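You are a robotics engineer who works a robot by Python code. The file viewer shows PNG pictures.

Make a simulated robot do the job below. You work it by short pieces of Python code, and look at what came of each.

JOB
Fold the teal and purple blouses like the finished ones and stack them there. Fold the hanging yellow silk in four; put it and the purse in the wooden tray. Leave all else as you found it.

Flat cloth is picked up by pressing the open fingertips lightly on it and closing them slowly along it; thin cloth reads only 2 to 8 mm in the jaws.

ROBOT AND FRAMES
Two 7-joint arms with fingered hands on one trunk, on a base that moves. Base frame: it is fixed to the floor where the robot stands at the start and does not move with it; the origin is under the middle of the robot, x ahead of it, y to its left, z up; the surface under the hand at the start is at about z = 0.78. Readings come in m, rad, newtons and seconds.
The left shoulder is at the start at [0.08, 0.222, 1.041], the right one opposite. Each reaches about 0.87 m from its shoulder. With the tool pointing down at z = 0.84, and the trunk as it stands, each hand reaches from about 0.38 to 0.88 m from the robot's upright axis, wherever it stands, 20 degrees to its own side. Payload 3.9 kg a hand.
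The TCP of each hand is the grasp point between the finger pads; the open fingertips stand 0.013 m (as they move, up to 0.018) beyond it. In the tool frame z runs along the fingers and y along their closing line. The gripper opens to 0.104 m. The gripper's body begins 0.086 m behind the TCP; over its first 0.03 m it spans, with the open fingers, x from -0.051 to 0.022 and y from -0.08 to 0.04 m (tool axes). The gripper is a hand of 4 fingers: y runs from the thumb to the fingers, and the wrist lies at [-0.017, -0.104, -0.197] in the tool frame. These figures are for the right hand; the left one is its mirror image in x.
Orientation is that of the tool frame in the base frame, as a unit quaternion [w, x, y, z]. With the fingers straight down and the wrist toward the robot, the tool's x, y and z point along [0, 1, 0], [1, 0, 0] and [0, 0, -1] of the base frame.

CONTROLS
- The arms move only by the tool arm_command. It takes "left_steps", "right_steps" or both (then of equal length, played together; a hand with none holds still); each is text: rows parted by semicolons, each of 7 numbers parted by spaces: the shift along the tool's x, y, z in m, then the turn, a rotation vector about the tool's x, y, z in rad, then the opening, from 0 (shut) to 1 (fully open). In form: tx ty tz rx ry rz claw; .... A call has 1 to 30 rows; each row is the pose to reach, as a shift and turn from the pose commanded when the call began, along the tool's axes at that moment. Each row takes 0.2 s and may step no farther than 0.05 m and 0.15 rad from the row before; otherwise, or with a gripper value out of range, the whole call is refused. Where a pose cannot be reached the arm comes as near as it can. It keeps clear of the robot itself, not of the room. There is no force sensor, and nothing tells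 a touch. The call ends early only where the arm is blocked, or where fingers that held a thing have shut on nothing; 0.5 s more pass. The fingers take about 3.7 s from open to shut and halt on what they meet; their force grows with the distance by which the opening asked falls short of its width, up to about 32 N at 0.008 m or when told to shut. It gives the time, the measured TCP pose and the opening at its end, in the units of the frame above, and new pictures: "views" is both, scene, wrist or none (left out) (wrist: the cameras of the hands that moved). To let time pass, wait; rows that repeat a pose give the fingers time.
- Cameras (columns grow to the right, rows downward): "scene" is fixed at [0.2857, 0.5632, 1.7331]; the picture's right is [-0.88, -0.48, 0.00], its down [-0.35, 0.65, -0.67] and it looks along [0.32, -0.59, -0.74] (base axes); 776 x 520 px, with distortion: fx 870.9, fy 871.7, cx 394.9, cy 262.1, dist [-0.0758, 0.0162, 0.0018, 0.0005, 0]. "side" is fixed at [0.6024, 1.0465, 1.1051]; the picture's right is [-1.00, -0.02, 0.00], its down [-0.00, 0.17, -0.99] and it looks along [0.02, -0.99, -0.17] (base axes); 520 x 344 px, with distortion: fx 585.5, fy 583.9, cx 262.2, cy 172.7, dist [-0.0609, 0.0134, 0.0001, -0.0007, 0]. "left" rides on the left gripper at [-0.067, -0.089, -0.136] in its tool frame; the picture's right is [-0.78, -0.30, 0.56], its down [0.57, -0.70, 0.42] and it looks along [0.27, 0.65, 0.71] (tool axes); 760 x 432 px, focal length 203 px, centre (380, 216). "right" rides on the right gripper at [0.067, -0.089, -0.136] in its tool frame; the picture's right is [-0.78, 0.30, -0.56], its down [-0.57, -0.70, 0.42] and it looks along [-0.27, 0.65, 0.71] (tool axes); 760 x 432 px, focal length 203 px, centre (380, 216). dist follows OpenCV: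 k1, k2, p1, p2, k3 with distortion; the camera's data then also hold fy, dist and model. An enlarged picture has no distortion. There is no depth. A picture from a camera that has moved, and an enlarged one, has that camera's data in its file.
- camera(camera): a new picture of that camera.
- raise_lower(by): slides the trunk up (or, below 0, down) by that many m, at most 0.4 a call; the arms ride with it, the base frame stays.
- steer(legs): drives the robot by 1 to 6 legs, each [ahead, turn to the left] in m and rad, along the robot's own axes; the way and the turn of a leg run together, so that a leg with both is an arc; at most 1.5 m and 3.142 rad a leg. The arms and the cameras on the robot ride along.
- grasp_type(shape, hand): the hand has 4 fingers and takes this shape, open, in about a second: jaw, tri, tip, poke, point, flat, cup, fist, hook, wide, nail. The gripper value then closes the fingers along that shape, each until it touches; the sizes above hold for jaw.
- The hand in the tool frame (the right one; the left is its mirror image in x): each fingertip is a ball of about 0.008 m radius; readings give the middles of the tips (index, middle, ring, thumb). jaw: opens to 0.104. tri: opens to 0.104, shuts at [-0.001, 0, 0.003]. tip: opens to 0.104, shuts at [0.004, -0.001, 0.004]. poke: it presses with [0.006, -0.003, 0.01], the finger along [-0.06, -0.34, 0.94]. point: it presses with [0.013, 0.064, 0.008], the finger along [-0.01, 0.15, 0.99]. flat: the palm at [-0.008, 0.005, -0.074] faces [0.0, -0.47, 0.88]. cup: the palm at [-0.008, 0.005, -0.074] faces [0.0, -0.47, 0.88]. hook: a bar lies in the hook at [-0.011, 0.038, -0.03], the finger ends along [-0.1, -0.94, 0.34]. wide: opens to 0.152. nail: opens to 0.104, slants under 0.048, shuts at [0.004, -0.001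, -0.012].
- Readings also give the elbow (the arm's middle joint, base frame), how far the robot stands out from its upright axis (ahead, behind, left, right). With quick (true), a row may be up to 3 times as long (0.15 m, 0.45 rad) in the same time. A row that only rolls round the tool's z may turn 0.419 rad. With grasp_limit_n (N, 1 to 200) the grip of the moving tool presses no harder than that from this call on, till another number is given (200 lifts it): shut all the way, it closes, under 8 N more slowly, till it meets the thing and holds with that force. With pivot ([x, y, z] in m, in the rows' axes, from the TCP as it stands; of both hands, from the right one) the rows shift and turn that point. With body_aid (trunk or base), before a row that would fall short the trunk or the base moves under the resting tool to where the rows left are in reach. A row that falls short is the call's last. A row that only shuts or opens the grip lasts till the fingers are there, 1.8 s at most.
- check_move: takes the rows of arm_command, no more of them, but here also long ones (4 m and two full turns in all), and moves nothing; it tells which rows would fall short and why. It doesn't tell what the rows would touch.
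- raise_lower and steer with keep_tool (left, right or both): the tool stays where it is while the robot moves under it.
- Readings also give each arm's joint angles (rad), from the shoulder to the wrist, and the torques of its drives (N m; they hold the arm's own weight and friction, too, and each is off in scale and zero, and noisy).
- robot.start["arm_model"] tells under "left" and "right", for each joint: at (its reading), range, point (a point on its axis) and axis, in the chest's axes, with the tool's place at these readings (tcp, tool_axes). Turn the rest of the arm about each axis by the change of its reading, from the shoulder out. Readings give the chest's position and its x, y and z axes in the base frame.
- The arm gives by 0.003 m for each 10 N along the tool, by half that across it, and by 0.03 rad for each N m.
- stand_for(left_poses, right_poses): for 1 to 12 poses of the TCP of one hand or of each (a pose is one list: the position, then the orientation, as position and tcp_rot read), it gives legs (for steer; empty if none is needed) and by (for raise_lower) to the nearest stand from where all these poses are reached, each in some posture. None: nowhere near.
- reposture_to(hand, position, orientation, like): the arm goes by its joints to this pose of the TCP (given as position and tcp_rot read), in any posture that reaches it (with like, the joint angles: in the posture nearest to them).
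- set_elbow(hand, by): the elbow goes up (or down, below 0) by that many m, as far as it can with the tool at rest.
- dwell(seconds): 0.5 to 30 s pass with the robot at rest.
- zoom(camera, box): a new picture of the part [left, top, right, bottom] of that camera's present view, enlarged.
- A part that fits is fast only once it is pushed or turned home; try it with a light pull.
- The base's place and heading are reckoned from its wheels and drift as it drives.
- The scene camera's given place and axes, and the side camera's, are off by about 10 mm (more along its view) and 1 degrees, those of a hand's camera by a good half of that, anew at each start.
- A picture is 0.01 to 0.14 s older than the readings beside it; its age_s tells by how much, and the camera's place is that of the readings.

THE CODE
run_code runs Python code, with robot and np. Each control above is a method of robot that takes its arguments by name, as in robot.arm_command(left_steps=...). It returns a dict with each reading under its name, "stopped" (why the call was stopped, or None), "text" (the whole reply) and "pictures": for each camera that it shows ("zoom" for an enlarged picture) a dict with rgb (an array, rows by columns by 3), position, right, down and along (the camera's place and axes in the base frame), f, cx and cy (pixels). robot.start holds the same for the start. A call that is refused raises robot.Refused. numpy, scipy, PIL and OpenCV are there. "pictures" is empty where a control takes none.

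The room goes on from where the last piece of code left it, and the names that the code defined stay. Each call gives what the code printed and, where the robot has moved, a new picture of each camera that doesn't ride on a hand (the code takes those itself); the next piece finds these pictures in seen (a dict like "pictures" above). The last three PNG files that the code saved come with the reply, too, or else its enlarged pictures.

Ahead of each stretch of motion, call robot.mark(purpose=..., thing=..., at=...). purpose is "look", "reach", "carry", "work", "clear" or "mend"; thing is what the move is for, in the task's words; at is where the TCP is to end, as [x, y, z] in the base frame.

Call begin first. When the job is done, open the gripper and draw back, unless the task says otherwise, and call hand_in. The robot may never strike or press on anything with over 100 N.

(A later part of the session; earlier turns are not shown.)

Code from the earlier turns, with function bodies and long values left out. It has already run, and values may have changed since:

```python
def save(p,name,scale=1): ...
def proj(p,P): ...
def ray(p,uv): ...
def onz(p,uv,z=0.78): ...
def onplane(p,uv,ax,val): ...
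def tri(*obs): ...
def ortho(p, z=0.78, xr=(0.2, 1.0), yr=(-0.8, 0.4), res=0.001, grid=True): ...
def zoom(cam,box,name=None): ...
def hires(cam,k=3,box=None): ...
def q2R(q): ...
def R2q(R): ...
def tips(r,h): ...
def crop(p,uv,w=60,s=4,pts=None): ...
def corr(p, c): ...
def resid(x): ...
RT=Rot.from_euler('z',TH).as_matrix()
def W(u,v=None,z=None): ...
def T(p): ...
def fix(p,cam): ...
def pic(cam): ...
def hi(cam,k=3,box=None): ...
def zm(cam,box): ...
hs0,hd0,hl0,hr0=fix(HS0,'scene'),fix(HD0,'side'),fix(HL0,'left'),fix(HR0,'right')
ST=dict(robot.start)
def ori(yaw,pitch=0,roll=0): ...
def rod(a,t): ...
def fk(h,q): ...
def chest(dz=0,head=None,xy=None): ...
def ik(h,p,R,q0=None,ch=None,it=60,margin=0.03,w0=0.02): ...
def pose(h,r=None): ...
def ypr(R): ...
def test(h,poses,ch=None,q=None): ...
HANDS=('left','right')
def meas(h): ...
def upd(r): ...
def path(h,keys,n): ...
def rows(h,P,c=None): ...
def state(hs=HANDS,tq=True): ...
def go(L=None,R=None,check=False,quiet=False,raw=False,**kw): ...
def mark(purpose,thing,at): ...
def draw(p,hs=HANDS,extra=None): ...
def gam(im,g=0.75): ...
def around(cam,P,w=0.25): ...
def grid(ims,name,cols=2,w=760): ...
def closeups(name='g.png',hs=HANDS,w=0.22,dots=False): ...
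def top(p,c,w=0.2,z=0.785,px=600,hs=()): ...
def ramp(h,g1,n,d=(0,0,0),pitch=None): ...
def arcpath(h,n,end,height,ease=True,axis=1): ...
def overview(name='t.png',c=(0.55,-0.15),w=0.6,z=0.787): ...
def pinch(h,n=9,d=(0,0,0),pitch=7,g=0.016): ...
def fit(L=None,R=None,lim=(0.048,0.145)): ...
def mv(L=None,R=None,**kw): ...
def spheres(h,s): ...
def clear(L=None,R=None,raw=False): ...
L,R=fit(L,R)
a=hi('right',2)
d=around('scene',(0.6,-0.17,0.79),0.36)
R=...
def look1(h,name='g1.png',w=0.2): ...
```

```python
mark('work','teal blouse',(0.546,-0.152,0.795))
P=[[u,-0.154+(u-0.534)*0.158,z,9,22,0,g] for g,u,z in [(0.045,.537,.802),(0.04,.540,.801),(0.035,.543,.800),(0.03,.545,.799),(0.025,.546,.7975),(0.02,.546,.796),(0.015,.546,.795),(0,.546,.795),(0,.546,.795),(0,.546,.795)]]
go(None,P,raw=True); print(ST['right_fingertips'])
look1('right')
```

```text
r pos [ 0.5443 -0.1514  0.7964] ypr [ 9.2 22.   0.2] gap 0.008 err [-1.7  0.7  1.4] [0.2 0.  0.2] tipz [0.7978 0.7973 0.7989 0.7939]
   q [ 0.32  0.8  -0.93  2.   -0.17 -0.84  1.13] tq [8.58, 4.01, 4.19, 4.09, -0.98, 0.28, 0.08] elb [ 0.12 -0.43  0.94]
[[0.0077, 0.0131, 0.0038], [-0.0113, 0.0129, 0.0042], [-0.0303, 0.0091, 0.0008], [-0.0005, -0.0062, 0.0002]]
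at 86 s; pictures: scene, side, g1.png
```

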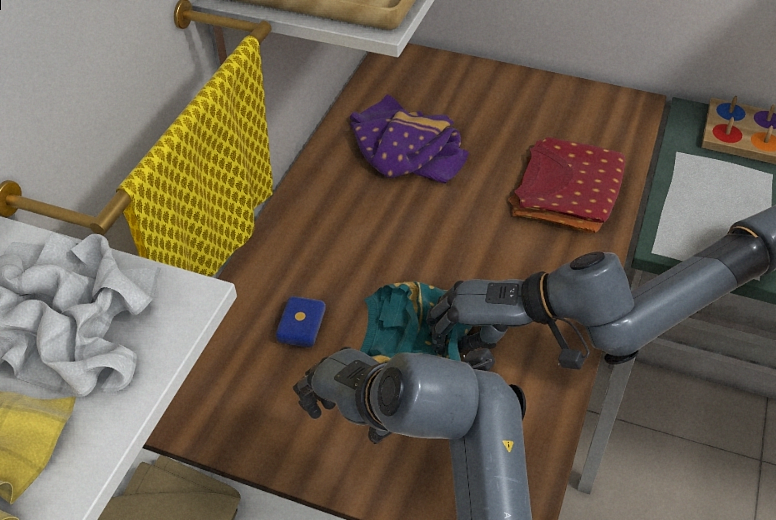

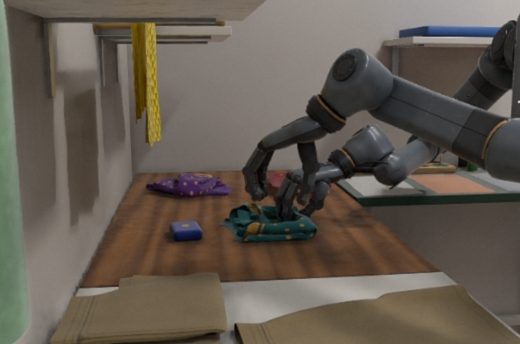

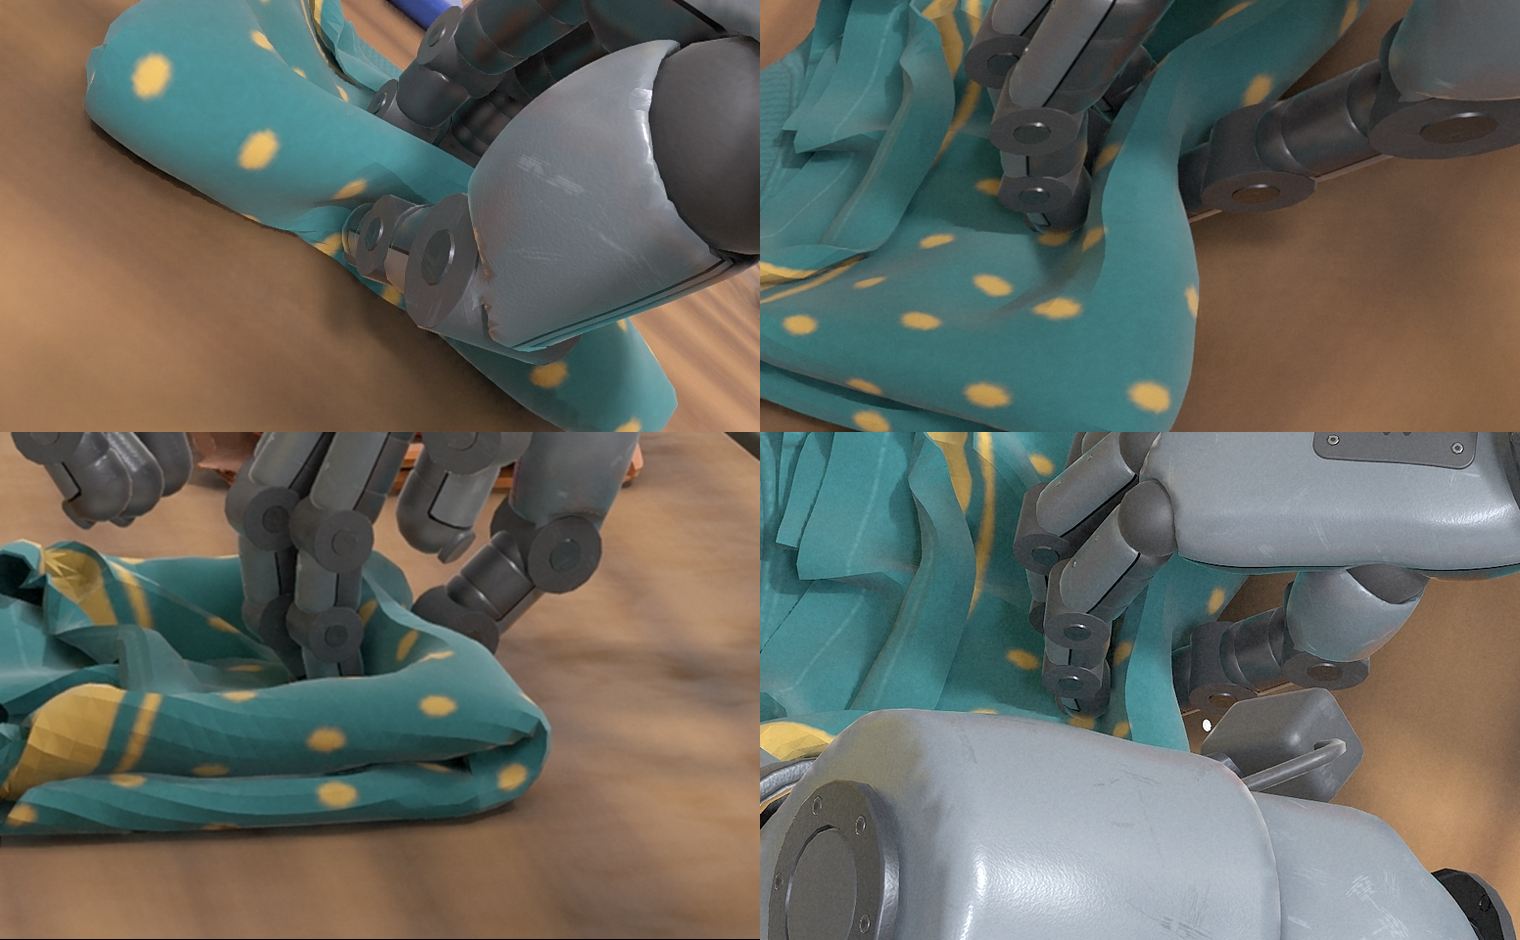

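```python
mark('carry','teal blouse',(0.56,-0.522,0.96))
R=[(1.0,.55,-.153,.86,9,10),(2.4,.565,-.17,.955,14,-18)]
clear(None,R); mv(None,R); print(ST['right_fingertips'])
P=pose('right')[0]-[0,0,0.07]
grid([gam(around(c,P,0.35)['rgb']) for c in ('right','left','side','scene')],'g1.png')
```

```text
hand-hand clearance mm [154, 144, 128, 112, 101, 92, 88, 90, 98, 108, 116, 119]
r pos [ 0.5648 -0.1701  0.9552] ypr [ 14.1 -18.    0.1] gap 0.0036 err [-0.2 -0.1  0.2] [0.1 0.  0.1] tipz [0.9479 0.9481 0.954  0.9552]
   q [ 1.01  0.78 -0.77  1.83  1.1  -1.62  0.67] tq [17.03, 4.29, 6.28, 2.06, -1.38, 0.38, 0.06] elb [ 0.27 -0.41  1.06]
[[0.0079, 0.0109, 0.0041], [-0.0109, 0.0112, 0.0038], [-0.0306, 0.0043, -0.0002], [-0.0008, -0.0073, 0.0024]]
at 89 s; pictures: scene, side, g1.png
```

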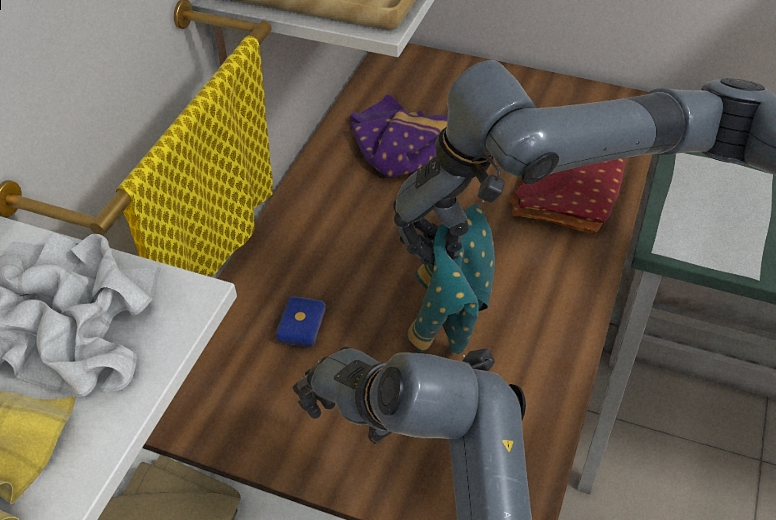

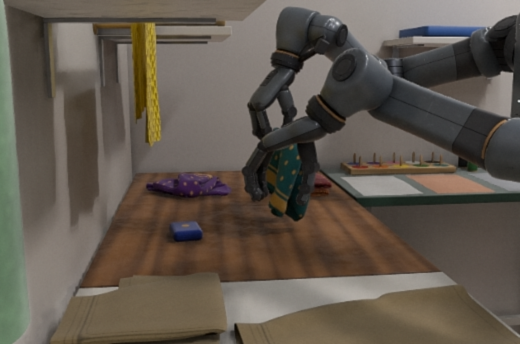

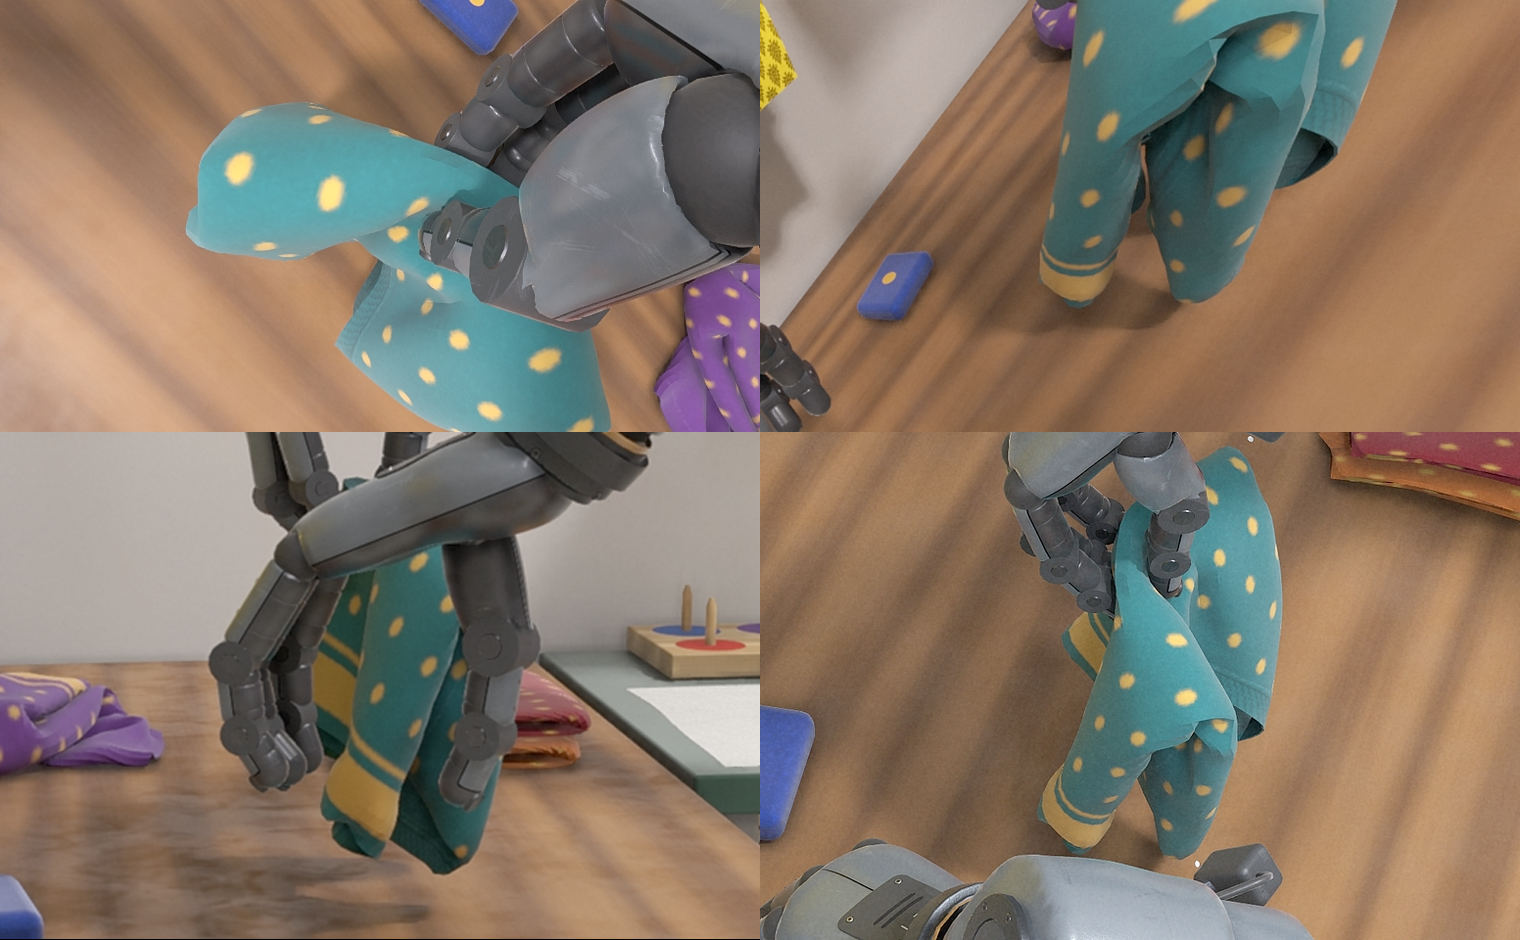

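```python
R=[(1.0,.545,-.23,.975,42,-27),(3.0,.53,-.40,.98,115,-33),(4.4,.55,-.50,.978,165,-42),(5.4,.572,-.526,.958,180,-47)]
_,R=fit(None,R); go(None,R,check=True)
r=go(None,R); print(ST['right_fingertips'])
P=pose('right')[0]-[0,0,0.08]
a=around('side',P,0.35); b=around('scene',P,0.35)
grid([gam(x['rgb']) for x in (around('right',P,0.35),around('left',P,0.4),a,b)],'g1.png')
```

```text
right 27 rows, max step [0.018 0.144]
every row is in reach
right fingertips at the last pose, as now bent (base frame): [[0.635, -0.453, 0.946], [0.632, -0.435, 0.946], [0.631, -0.416, 0.953], [0.645, -0.443, 0.961]]
r pos [ 0.5729 -0.5264  0.9568] ypr [ 1.80e+02 -4.68e+01  1.00e-01] gap 0.0029 err [ 0.9 -0.4 -1.2] [0.  0.2 0.1] tipz [0.9461 0.9447 0.9525 0.9598]
   q [ 0.82  1.36 -0.67  1.6   1.47 -1.51 -2.89] tq [15.32, 12.35, 6.63, 0.67, -1.49, 0.27, 0.01] elb [ 0.15 -0.5   1.13]
[[0.0079, 0.0109, 0.0041], [-0.0113, 0.0119, 0.005], [-0.0304, 0.0044, 0.0015], [0.0003, -0.0051, 0.001]]
at 96 s; pictures: scene, side, g1.png
```

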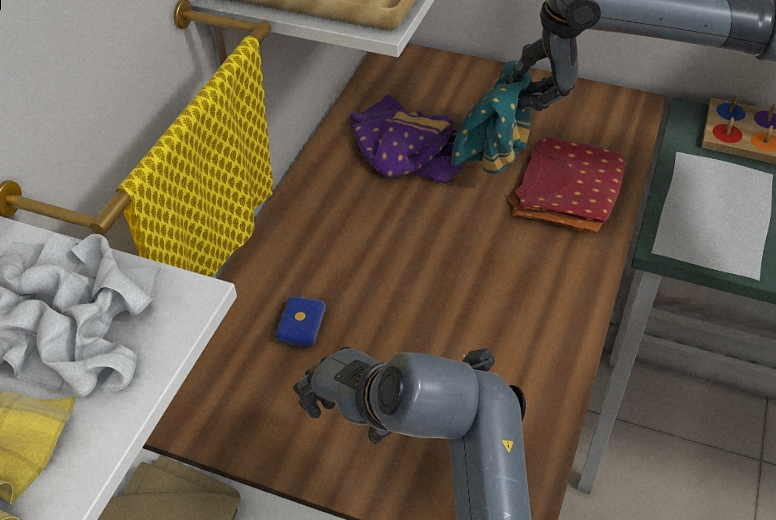

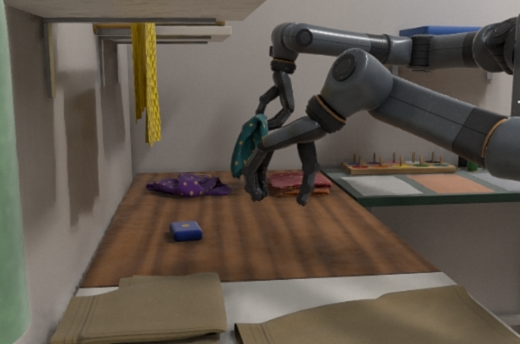

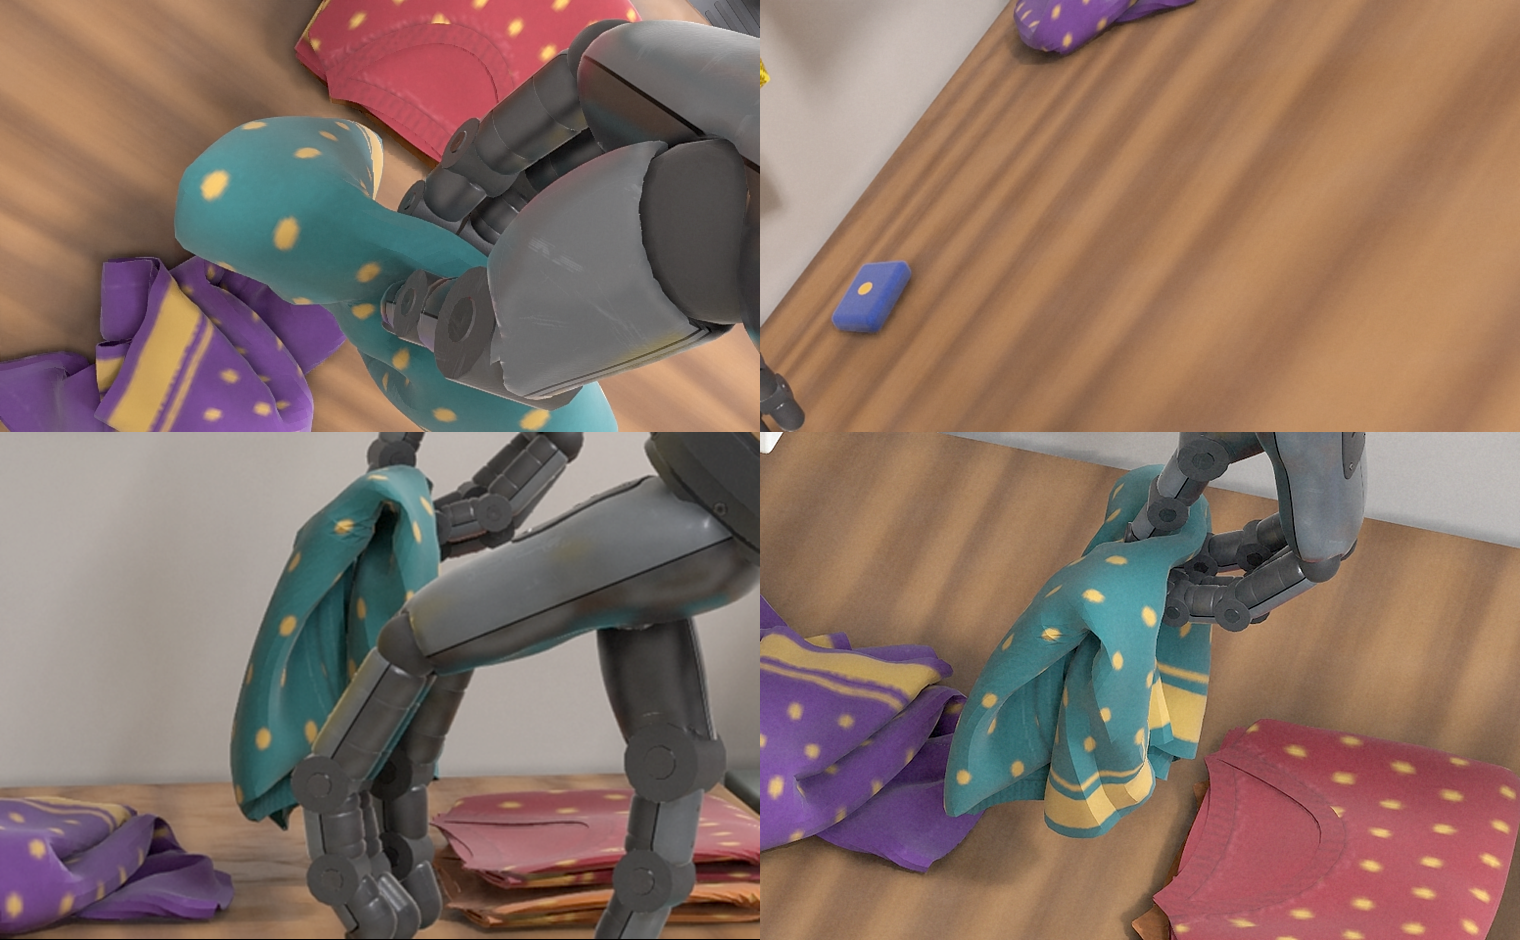

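```python
mark('carry','teal blouse',(0.413,-0.526,0.838))
R=[(0.9,.535,-.526,.936,180,-52),(1.9,.47,-.526,.893,180,-56),(2.8,.428,-.526,.858,180,-58),(3.6,.413,-.526,.839,180,-58)]
_,R=fit(None,R); go(None,R,check=True)
r=go(None,R); print(ST['right_fingertips'])
P=(0.47,-0.52,0.83)
a=around('side',P,0.3); b=around('scene',P,0.35)
grid([gam(around('right',P,0.35)['rgb']),top(b,P,0.26,0.825),gam(a['rgb']),gam(b['rgb'])],'g1.png')
```

```text
right 18 rows, max step [0.017 0.025]
every row is in reach
right fingertips at the last pose, as now bent (base frame): [[0.479, -0.474, 0.827], [0.476, -0.456, 0.826], [0.474, -0.437, 0.834], [0.484, -0.466, 0.843]]
r pos [ 0.4137 -0.5257  0.8387] ypr [-179.7  -57.7   -0.3] gap 0.0025 err [ 0.7  0.3 -0.3] [ 0.3  0.3 -0.3] tipz [0.8272 0.8268 0.8342 0.844 ]
   q [ 0.16  2.02 -0.77  2.19  1.45 -0.5  -2.7 ] tq [6.55, 14.93, 4.58, -0.67, -0.83, 0.33, -0.05] elb [ 0.02 -0.5   1.25]
[[0.0079, 0.0109, 0.0041], [-0.0109, 0.0113, 0.0045], [-0.0303, 0.0047, 0.0013], [-0.0003, -0.0068, 0.0008]]
at 100 s; pictures: scene, side, g1.png
```

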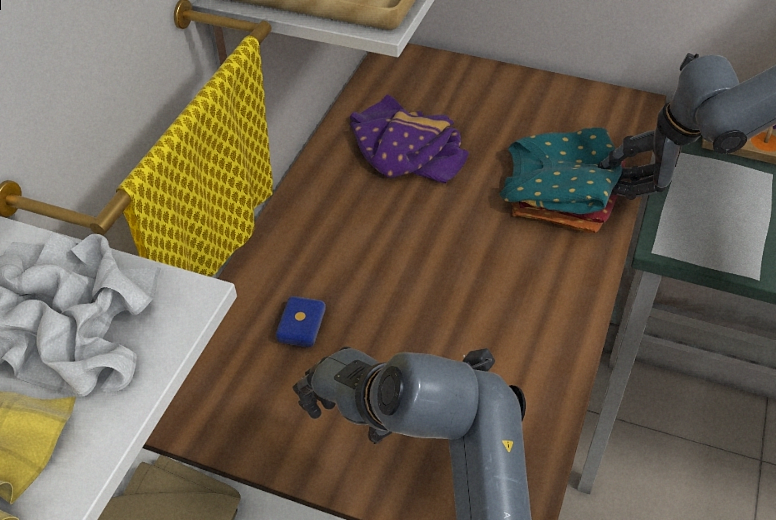

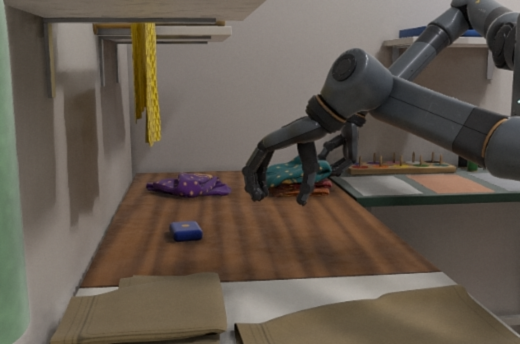

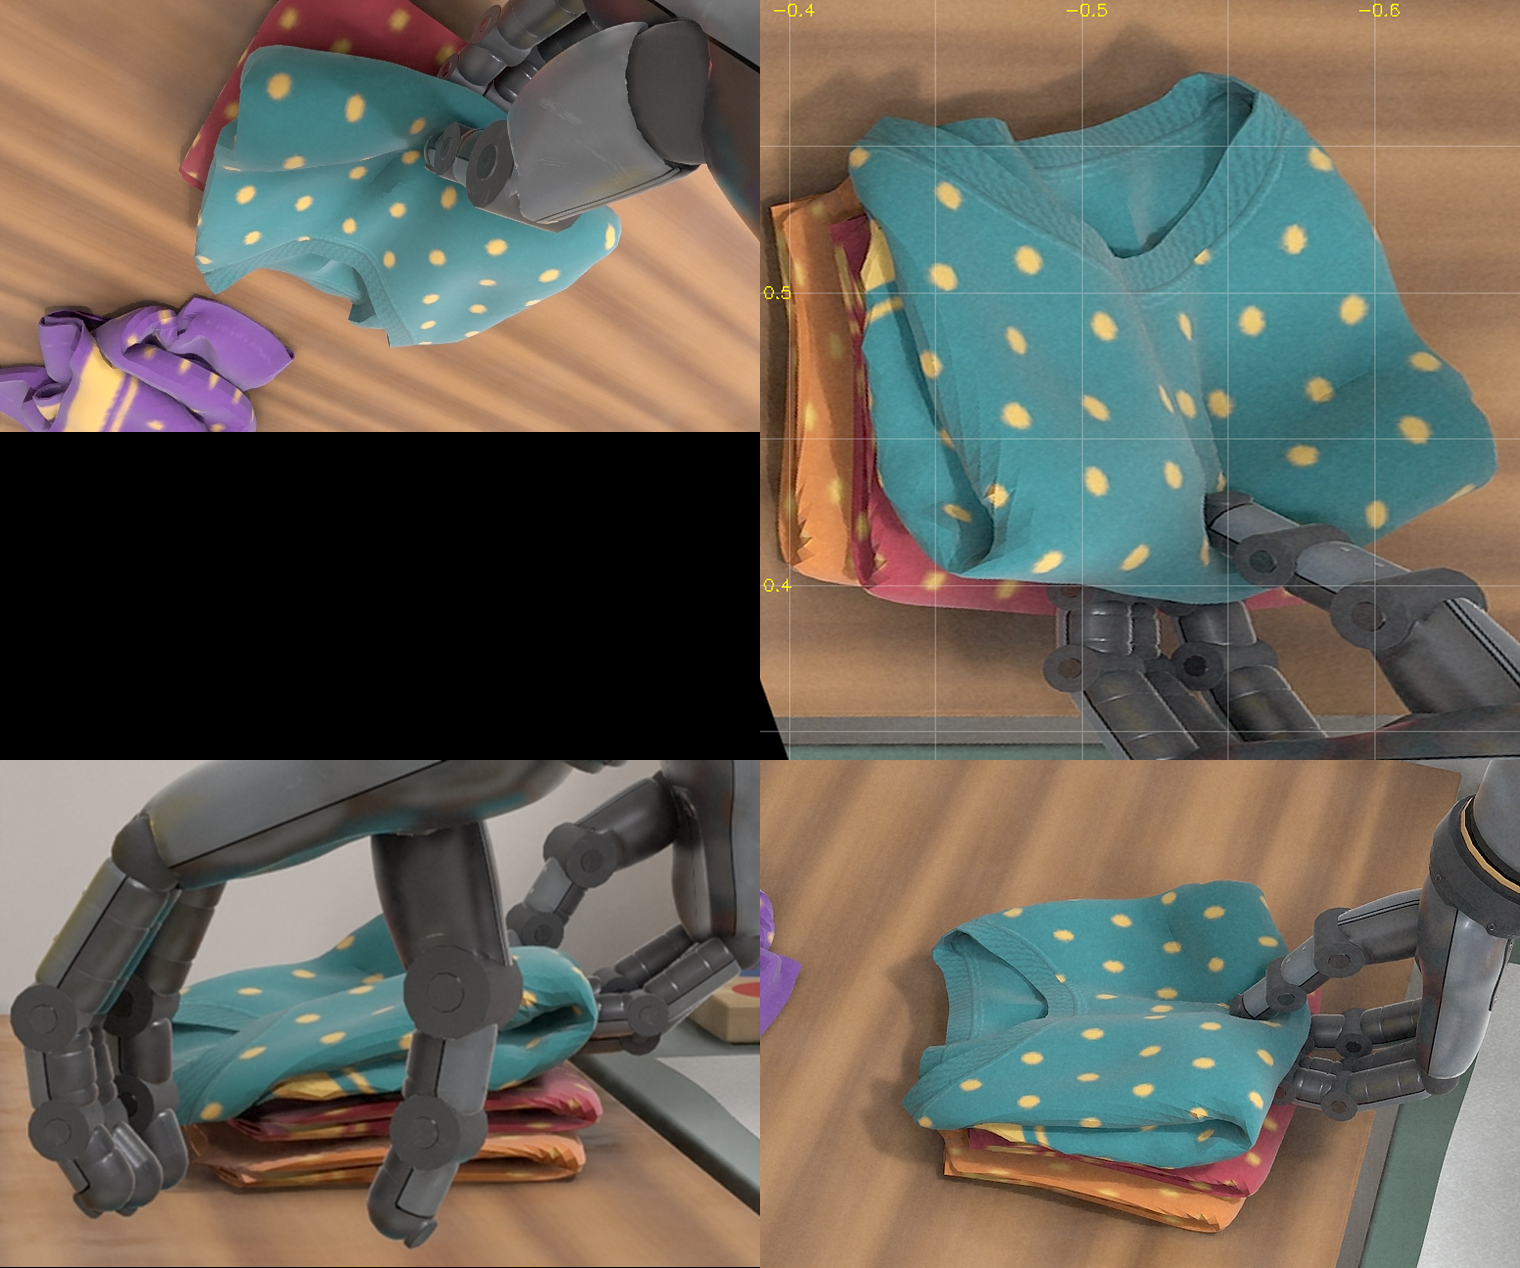

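```python
mv(None,[(1.2,.398,-.521,.836,171,-58)])
P=(0.47,-0.52,0.83); b=around('scene',P,0.35); t1=top(b,P,0.26,0.83)
mark('clear','teal blouse',(0.34,-0.51,0.87))
R=[(0.8,.394,-.521,.839,171,-58,0,0.024),(1.6,.355,-.515,.842,171,-55,0,0.032),(2.4,.345,-.50,.89,165,-45,0,0.04)]
_,R=fit(None,R); go(None,R,check=True); go(None,R)
a=around('side',P,0.3); b=around('scene',P,0.35)
grid([t1,top(b,P,0.26,0.83),gam(around('right',P,0.35)['rgb']),gam(a['rgb'])],'g1.png')
```

```text
r pos [ 0.3981 -0.5216  0.8352] ypr [171.  -57.7  -0.2] gap 0.0025 err [ 0.1 -0.6 -0.8] [ 0.   0.3 -0.2] tipz [0.8238 0.8233 0.8307 0.8405]
   q [ 0.13  2.06 -0.8   2.26  1.2  -0.48 -2.32] tq [6.92, 13.26, 4.56, -0.63, -1.03, 0.23, 0.02] elb [ 0.02 -0.5   1.26]
right 12 rows, max step [0.017 0.069]
every row is in reach
right fingertips at the last pose, as now bent (base frame): [[0.403, -0.457, 0.879], [0.406, -0.439, 0.879], [0.411, -0.42, 0.886], [0.415, -0.451, 0.894]]
r pos [ 0.3453 -0.501   0.8894] ypr [165.2 -44.5  -0.2] gap 0.0405 err [ 0.3 -1.  -0.6] [ 0.2  0.5 -0.2] tipz [0.8674 0.8666 0.8686 0.908 ]
   q [ 0.25  2.3  -0.7   2.4   1.8  -0.72 -2.53] tq [5.97, 11.23, 4.08, -2.0, -0.92, 0.09, 0.0] elb [ 0.01 -0.46  1.32]
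at 105 s; pictures: scene, side, g1.png
```

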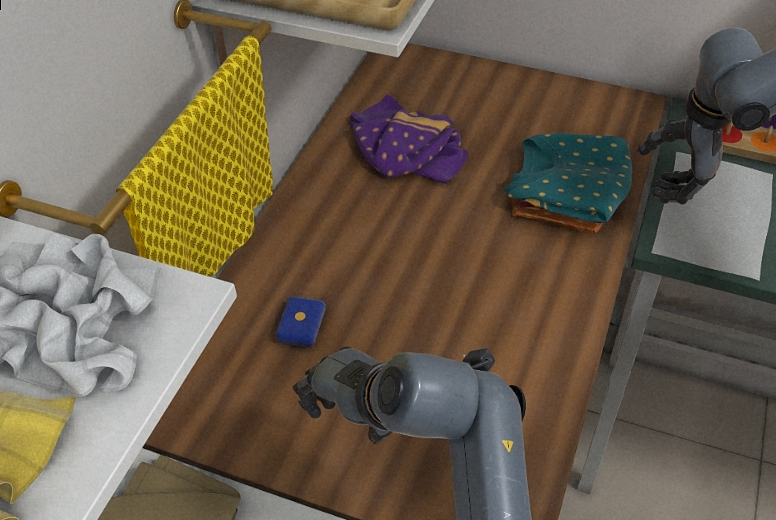

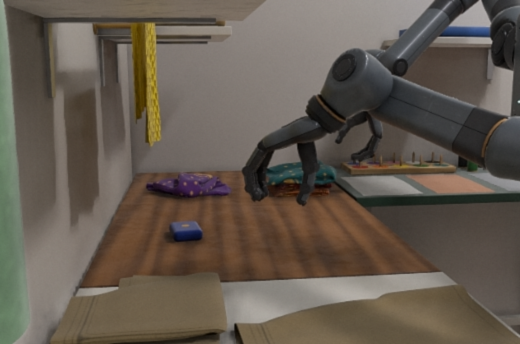

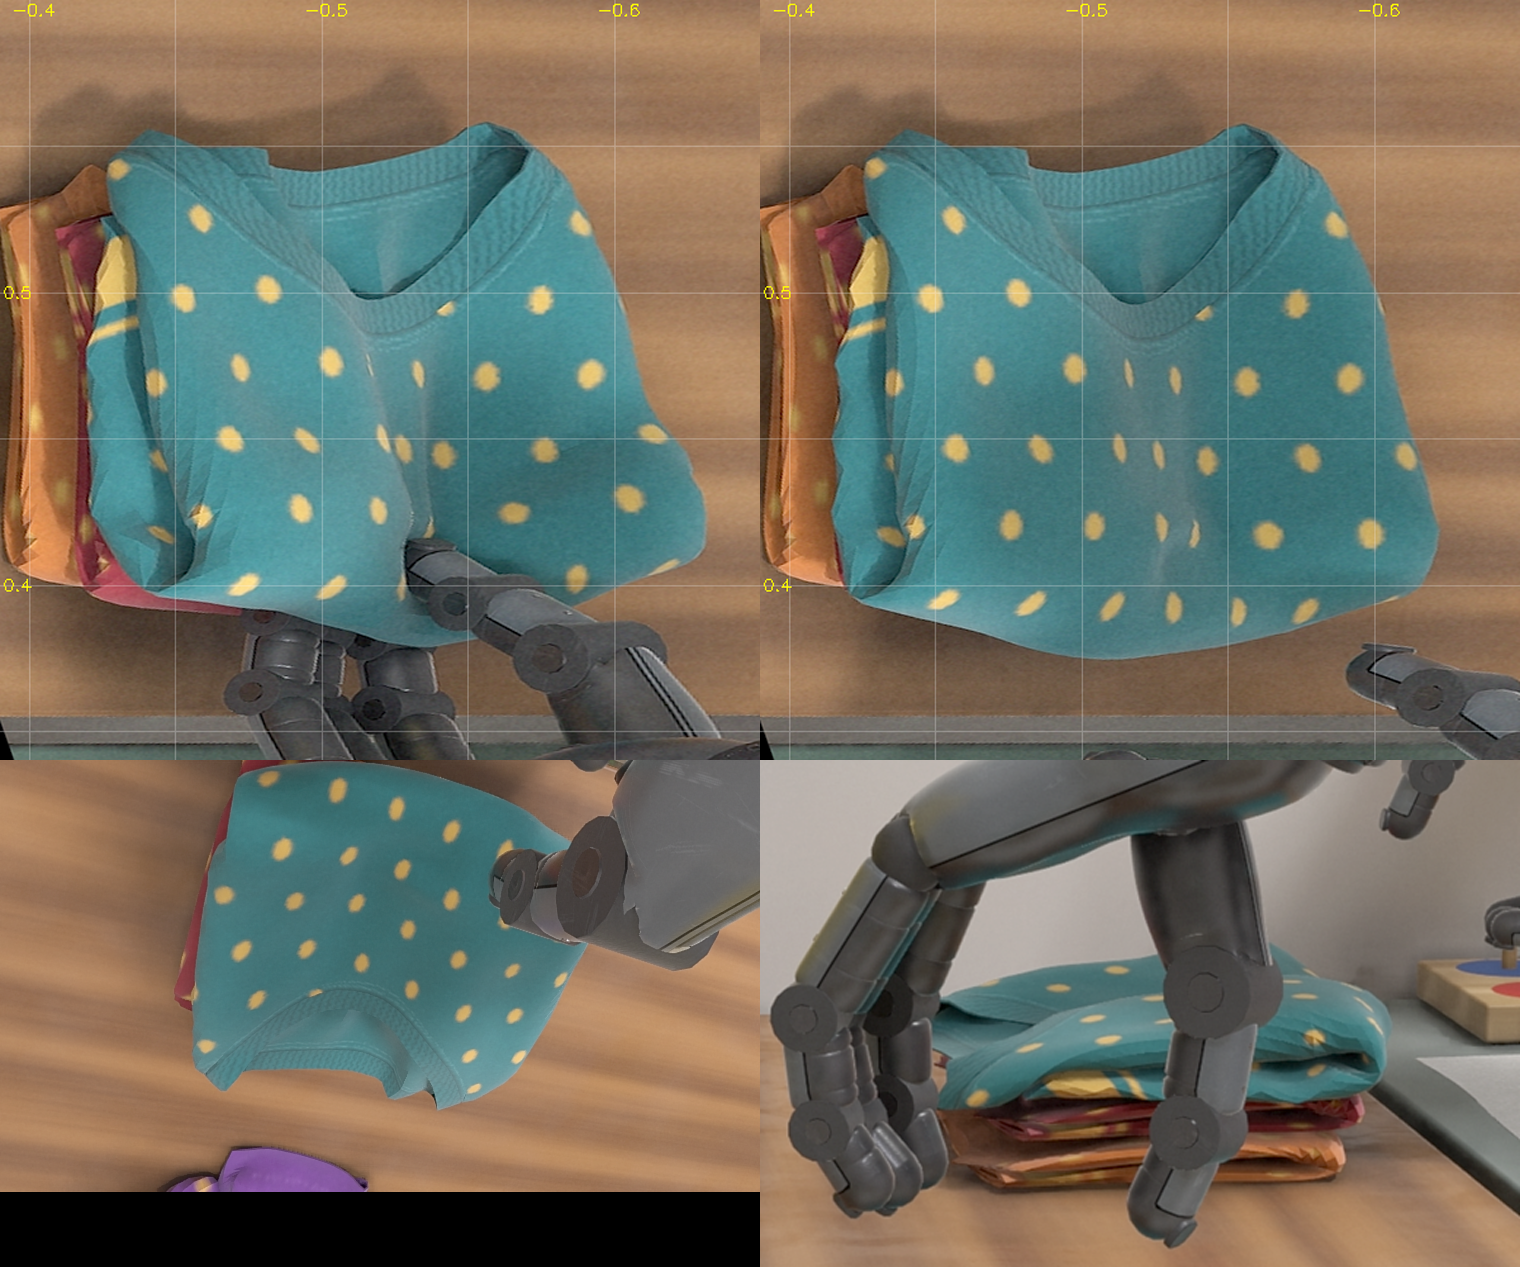

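```python
P=(0.76,-0.555,0.80)
PS=hi('scene',5,[340,85,480,190]); save(gam(PS['rgb']),'a.png',2)
PD=around('side',P,0.3); PL=around('left',P,0.3); PR=around('right',P,0.35)
grid([top(PS,P,0.28,0.80,760),gam(PD['rgb']),gam(PL['rgb']),gam(PR['rgb'])],'b.png')
```

```text
at 105 s; pictures: a.png, b.png
```

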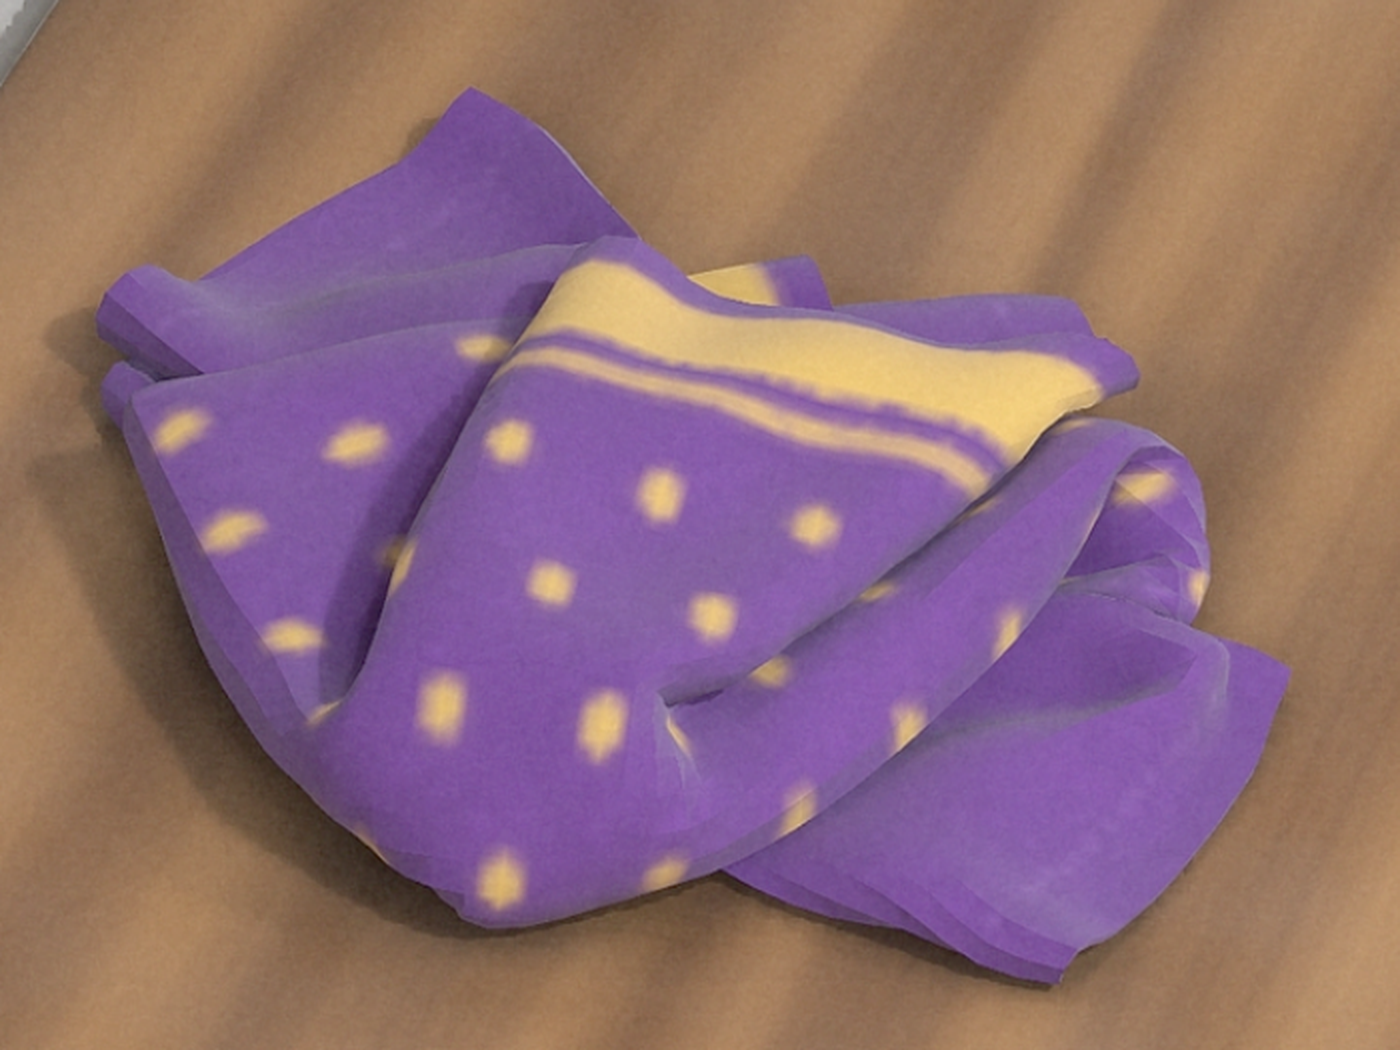

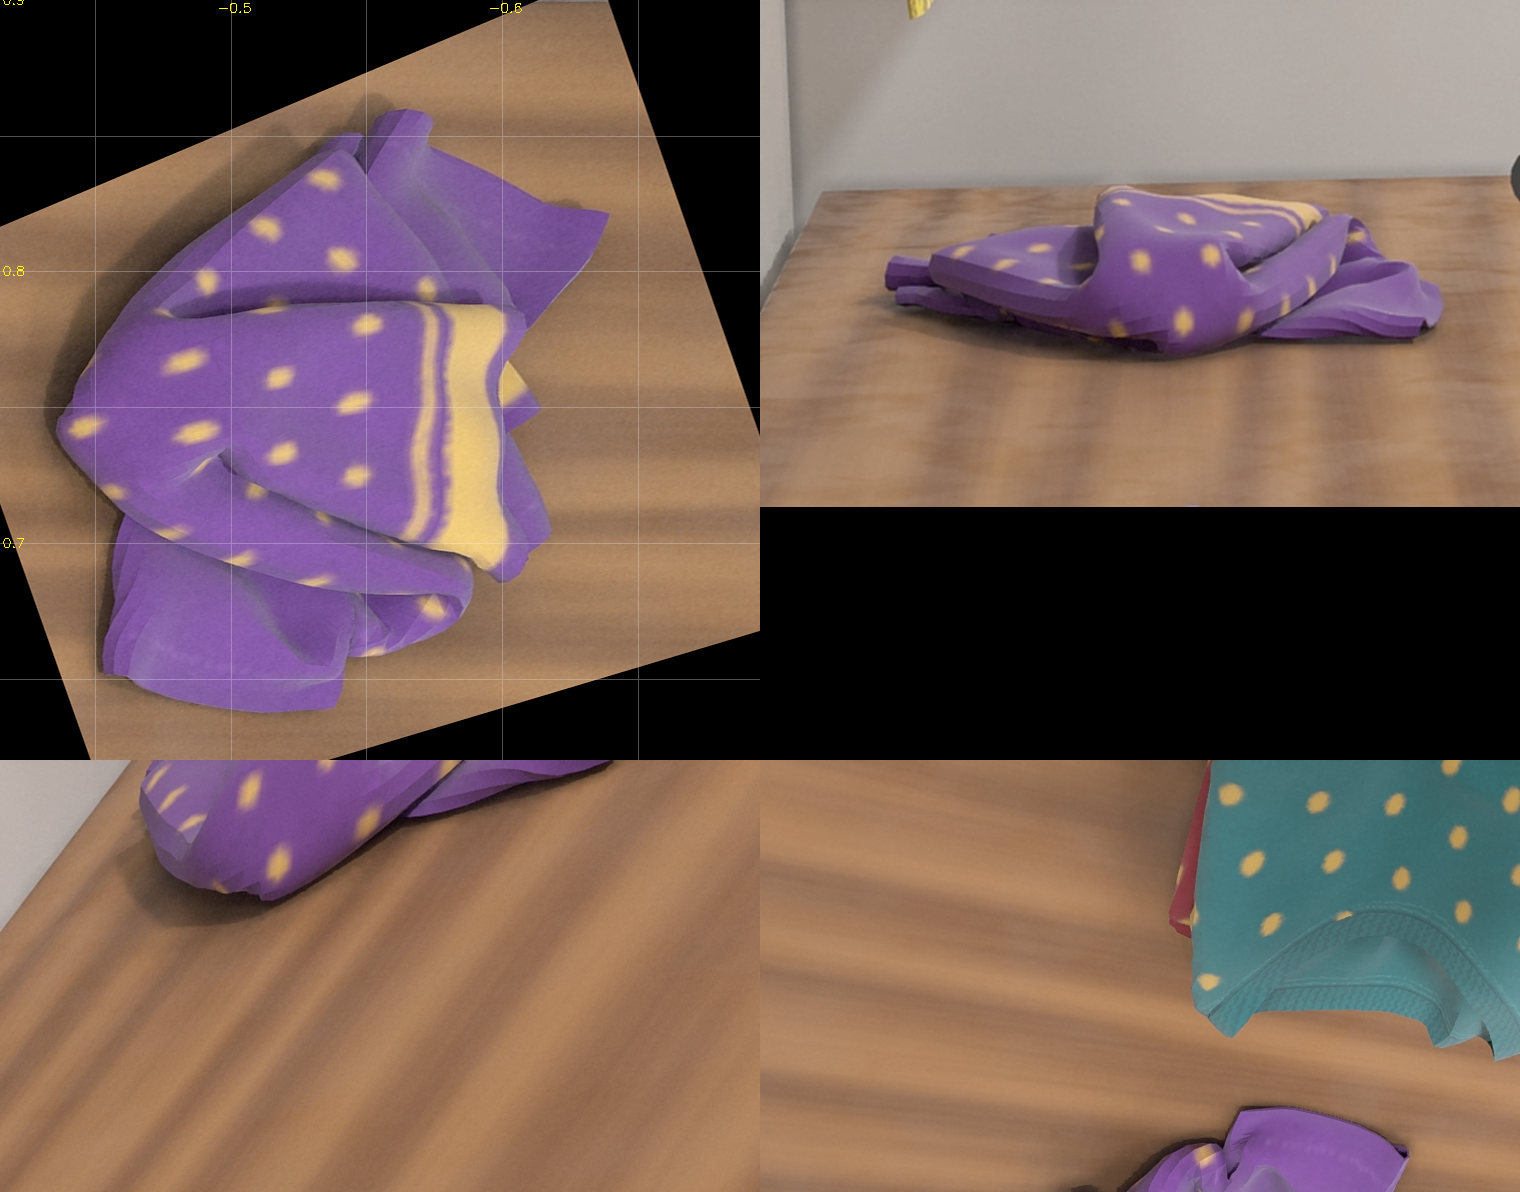

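```python
print(onz(PS,(400,135),0.795),onz(PS,(400,135),0.805))
for dz in (0,-0.1,-0.2):
    print(dz)
    for o in [(-10,5),(-25,5),(-25,20),(-35,10)]:
        test('right',[((0.755,-0.625,0.80),o)],chest(dz),[0.8,0.6,-0.5,1.0,0.8,-1.0,0.6])
def sf(L=None,R=None):
    a={}
    for h,k in zip(HANDS,(L,R)):
        if k: a[h+'_poses']=[list(map(float,W(p)))+R2q(RT@ori(*o)) for p,o in k]
    r=robot.stand_for(**a); print(r['text']); return r
sf(None,[((0.755,-0.625,0.80),(-25,10))]);
```

```text
[ 0.75147742 -0.61578888  0.795     ] [ 0.74730981 -0.60369452  0.805     ]
0
r (0.755, -0.625, 0.8) (-10, 5) e 0.091 [ 1.07  0.73 -1.06  0.43  1.57 -0.6  -0.2 ] elb [ 0.31 -0.35  1.07] wr [ 0.57 -0.56  0.96]
r (0.755, -0.625, 0.8) (-25, 5) e 0.071 [ 1.14  0.72 -1.45  0.4   1.56 -0.49  0.33] elb [ 0.31 -0.34  1.06] wr [ 0.58 -0.55  0.97]
r (0.755, -0.625, 0.8) (-25, 20) e 0.024 [ 1.18  0.67 -2.15  0.36  1.55 -0.05  0.97] elb [ 0.29 -0.38  1.06] wr [ 0.58 -0.56  0.95]
r (0.755, -0.625, 0.8) (-35, 10) e 0.072 [ 1.17  0.74 -1.87  0.48  1.54 -0.37  0.87] elb [ 0.3  -0.35  1.05] wr [ 0.58 -0.55  0.95]
-0.1
r (0.755, -0.625, 0.8) (-10, 5) e 0.068 [ 1.21  0.84 -1.09  0.5   1.57 -0.75 -0.15] elb [ 0.31 -0.37  1.02] wr [ 0.59 -0.58  0.97]
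r (0.755, -0.625, 0.8) (-25, 5) e 0.047 [ 1.29  0.78 -1.4   0.4   1.57 -0.66  0.26] elb [ 0.32 -0.34  1.01] wr [ 0.6  -0.56  0.97]
r (0.755, -0.625, 0.8) (-25, 20) e 0.002 [ 1.27  0.76 -1.54  0.36  1.57 -0.34  0.37] elb [ 0.3  -0.38  1.01] wr [ 0.6  -0.57  0.95]
r (0.755, -0.625, 0.8) (-35, 10) e 0.034 [ 1.32  0.76 -1.71  0.42  1.55 -0.56  0.65] elb [ 0.32 -0.34  1.  ] wr [ 0.6  -0.55  0.96]
-0.2
r (0.755, -0.625, 0.8) (-10, 5) e 0.056 [ 1.34  0.94 -1.13  0.58  1.56 -0.88 -0.08] elb [ 0.31 -0.38  0.96] wr [ 0.59 -0.59  0.97]
r (0.755, -0.625, 0.8) (-25, 5) e 0.046 [ 1.42  0.9  -1.41  0.53  1.56 -0.82  0.28] elb [ 0.32 -0.36  0.96] wr [ 0.6  -0.57  0.97]
r (0.755, -0.625, 0.8) (-25, 20) e 0.000 [ 1.2   0.77 -0.54  0.51  0.76 -0.7   0.24] elb [ 0.3  -0.4   0.92] wr [ 0.6  -0.57  0.95]
r (0.755, -0.625, 0.8) (-35, 10) e 0.024 [ 1.46  0.68 -1.59  0.17  1.65 -0.74  0.37] elb [ 0.3  -0.39  0.97] wr [ 0.61 -0.55  0.96]
legs: [[0.0, -0.785], [0.2121, 0.0], [0.0, 0.785]]
by: 0.0
at 105 s; pictures: scene, side
```

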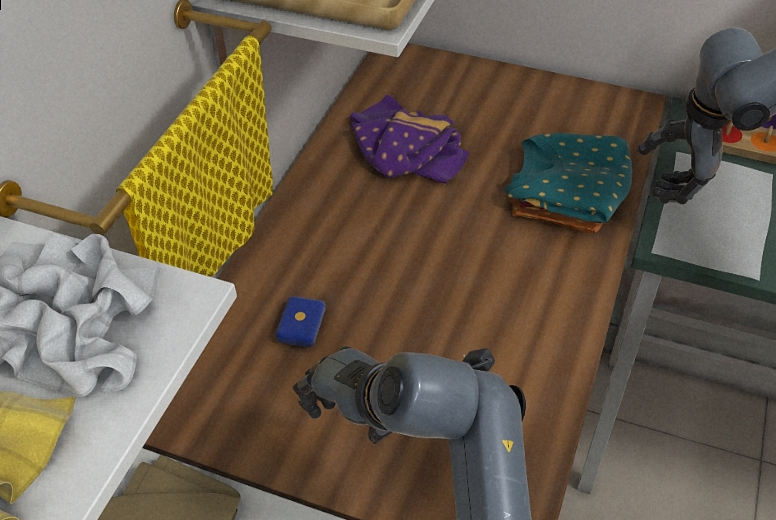

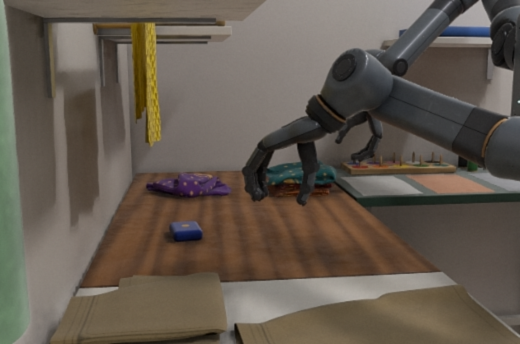

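```python
for z in (0.1,0.2,0.3,0.4):
    print(z,[onz(hl0,uv,z).round(2) for uv in [(1165,850),(1200,780),(1430,715),(1519,735)]])
a=hi('left',2); b=hi('right',2)
grid([gam(a['rgb']),gam(b['rgb'])],'g.png',1,1400)
print(a['position'],b['position'])
```

```text
0.1 [array([0.2 , 0.17, 0.1 ]), array([0.24, 0.07, 0.1 ]), array([ 0.2 , -0.19,  0.1 ]), array([ 0.15, -0.23,  0.1 ])]
0.2 [array([0.22, 0.17, 0.2 ]), array([0.26, 0.07, 0.2 ]), array([ 0.22, -0.16,  0.2 ]), array([ 0.18, -0.2 ,  0.2 ])]
0.3 [array([0.24, 0.16, 0.3 ]), array([0.27, 0.08, 0.3 ]), array([ 0.24, -0.13,  0.3 ]), array([ 0.21, -0.16,  0.3 ])]
0.4 [array([0.26, 0.15, 0.4 ]), array([0.29, 0.08, 0.4 ]), array([ 0.26, -0.1 ,  0.4 ]), array([ 0.23, -0.13,  0.4 ])]
[0.47548542 0.02692527 1.03025611] [ 0.29976463 -0.55490868  1.03413437]
at 105 s; pictures: g.png
```

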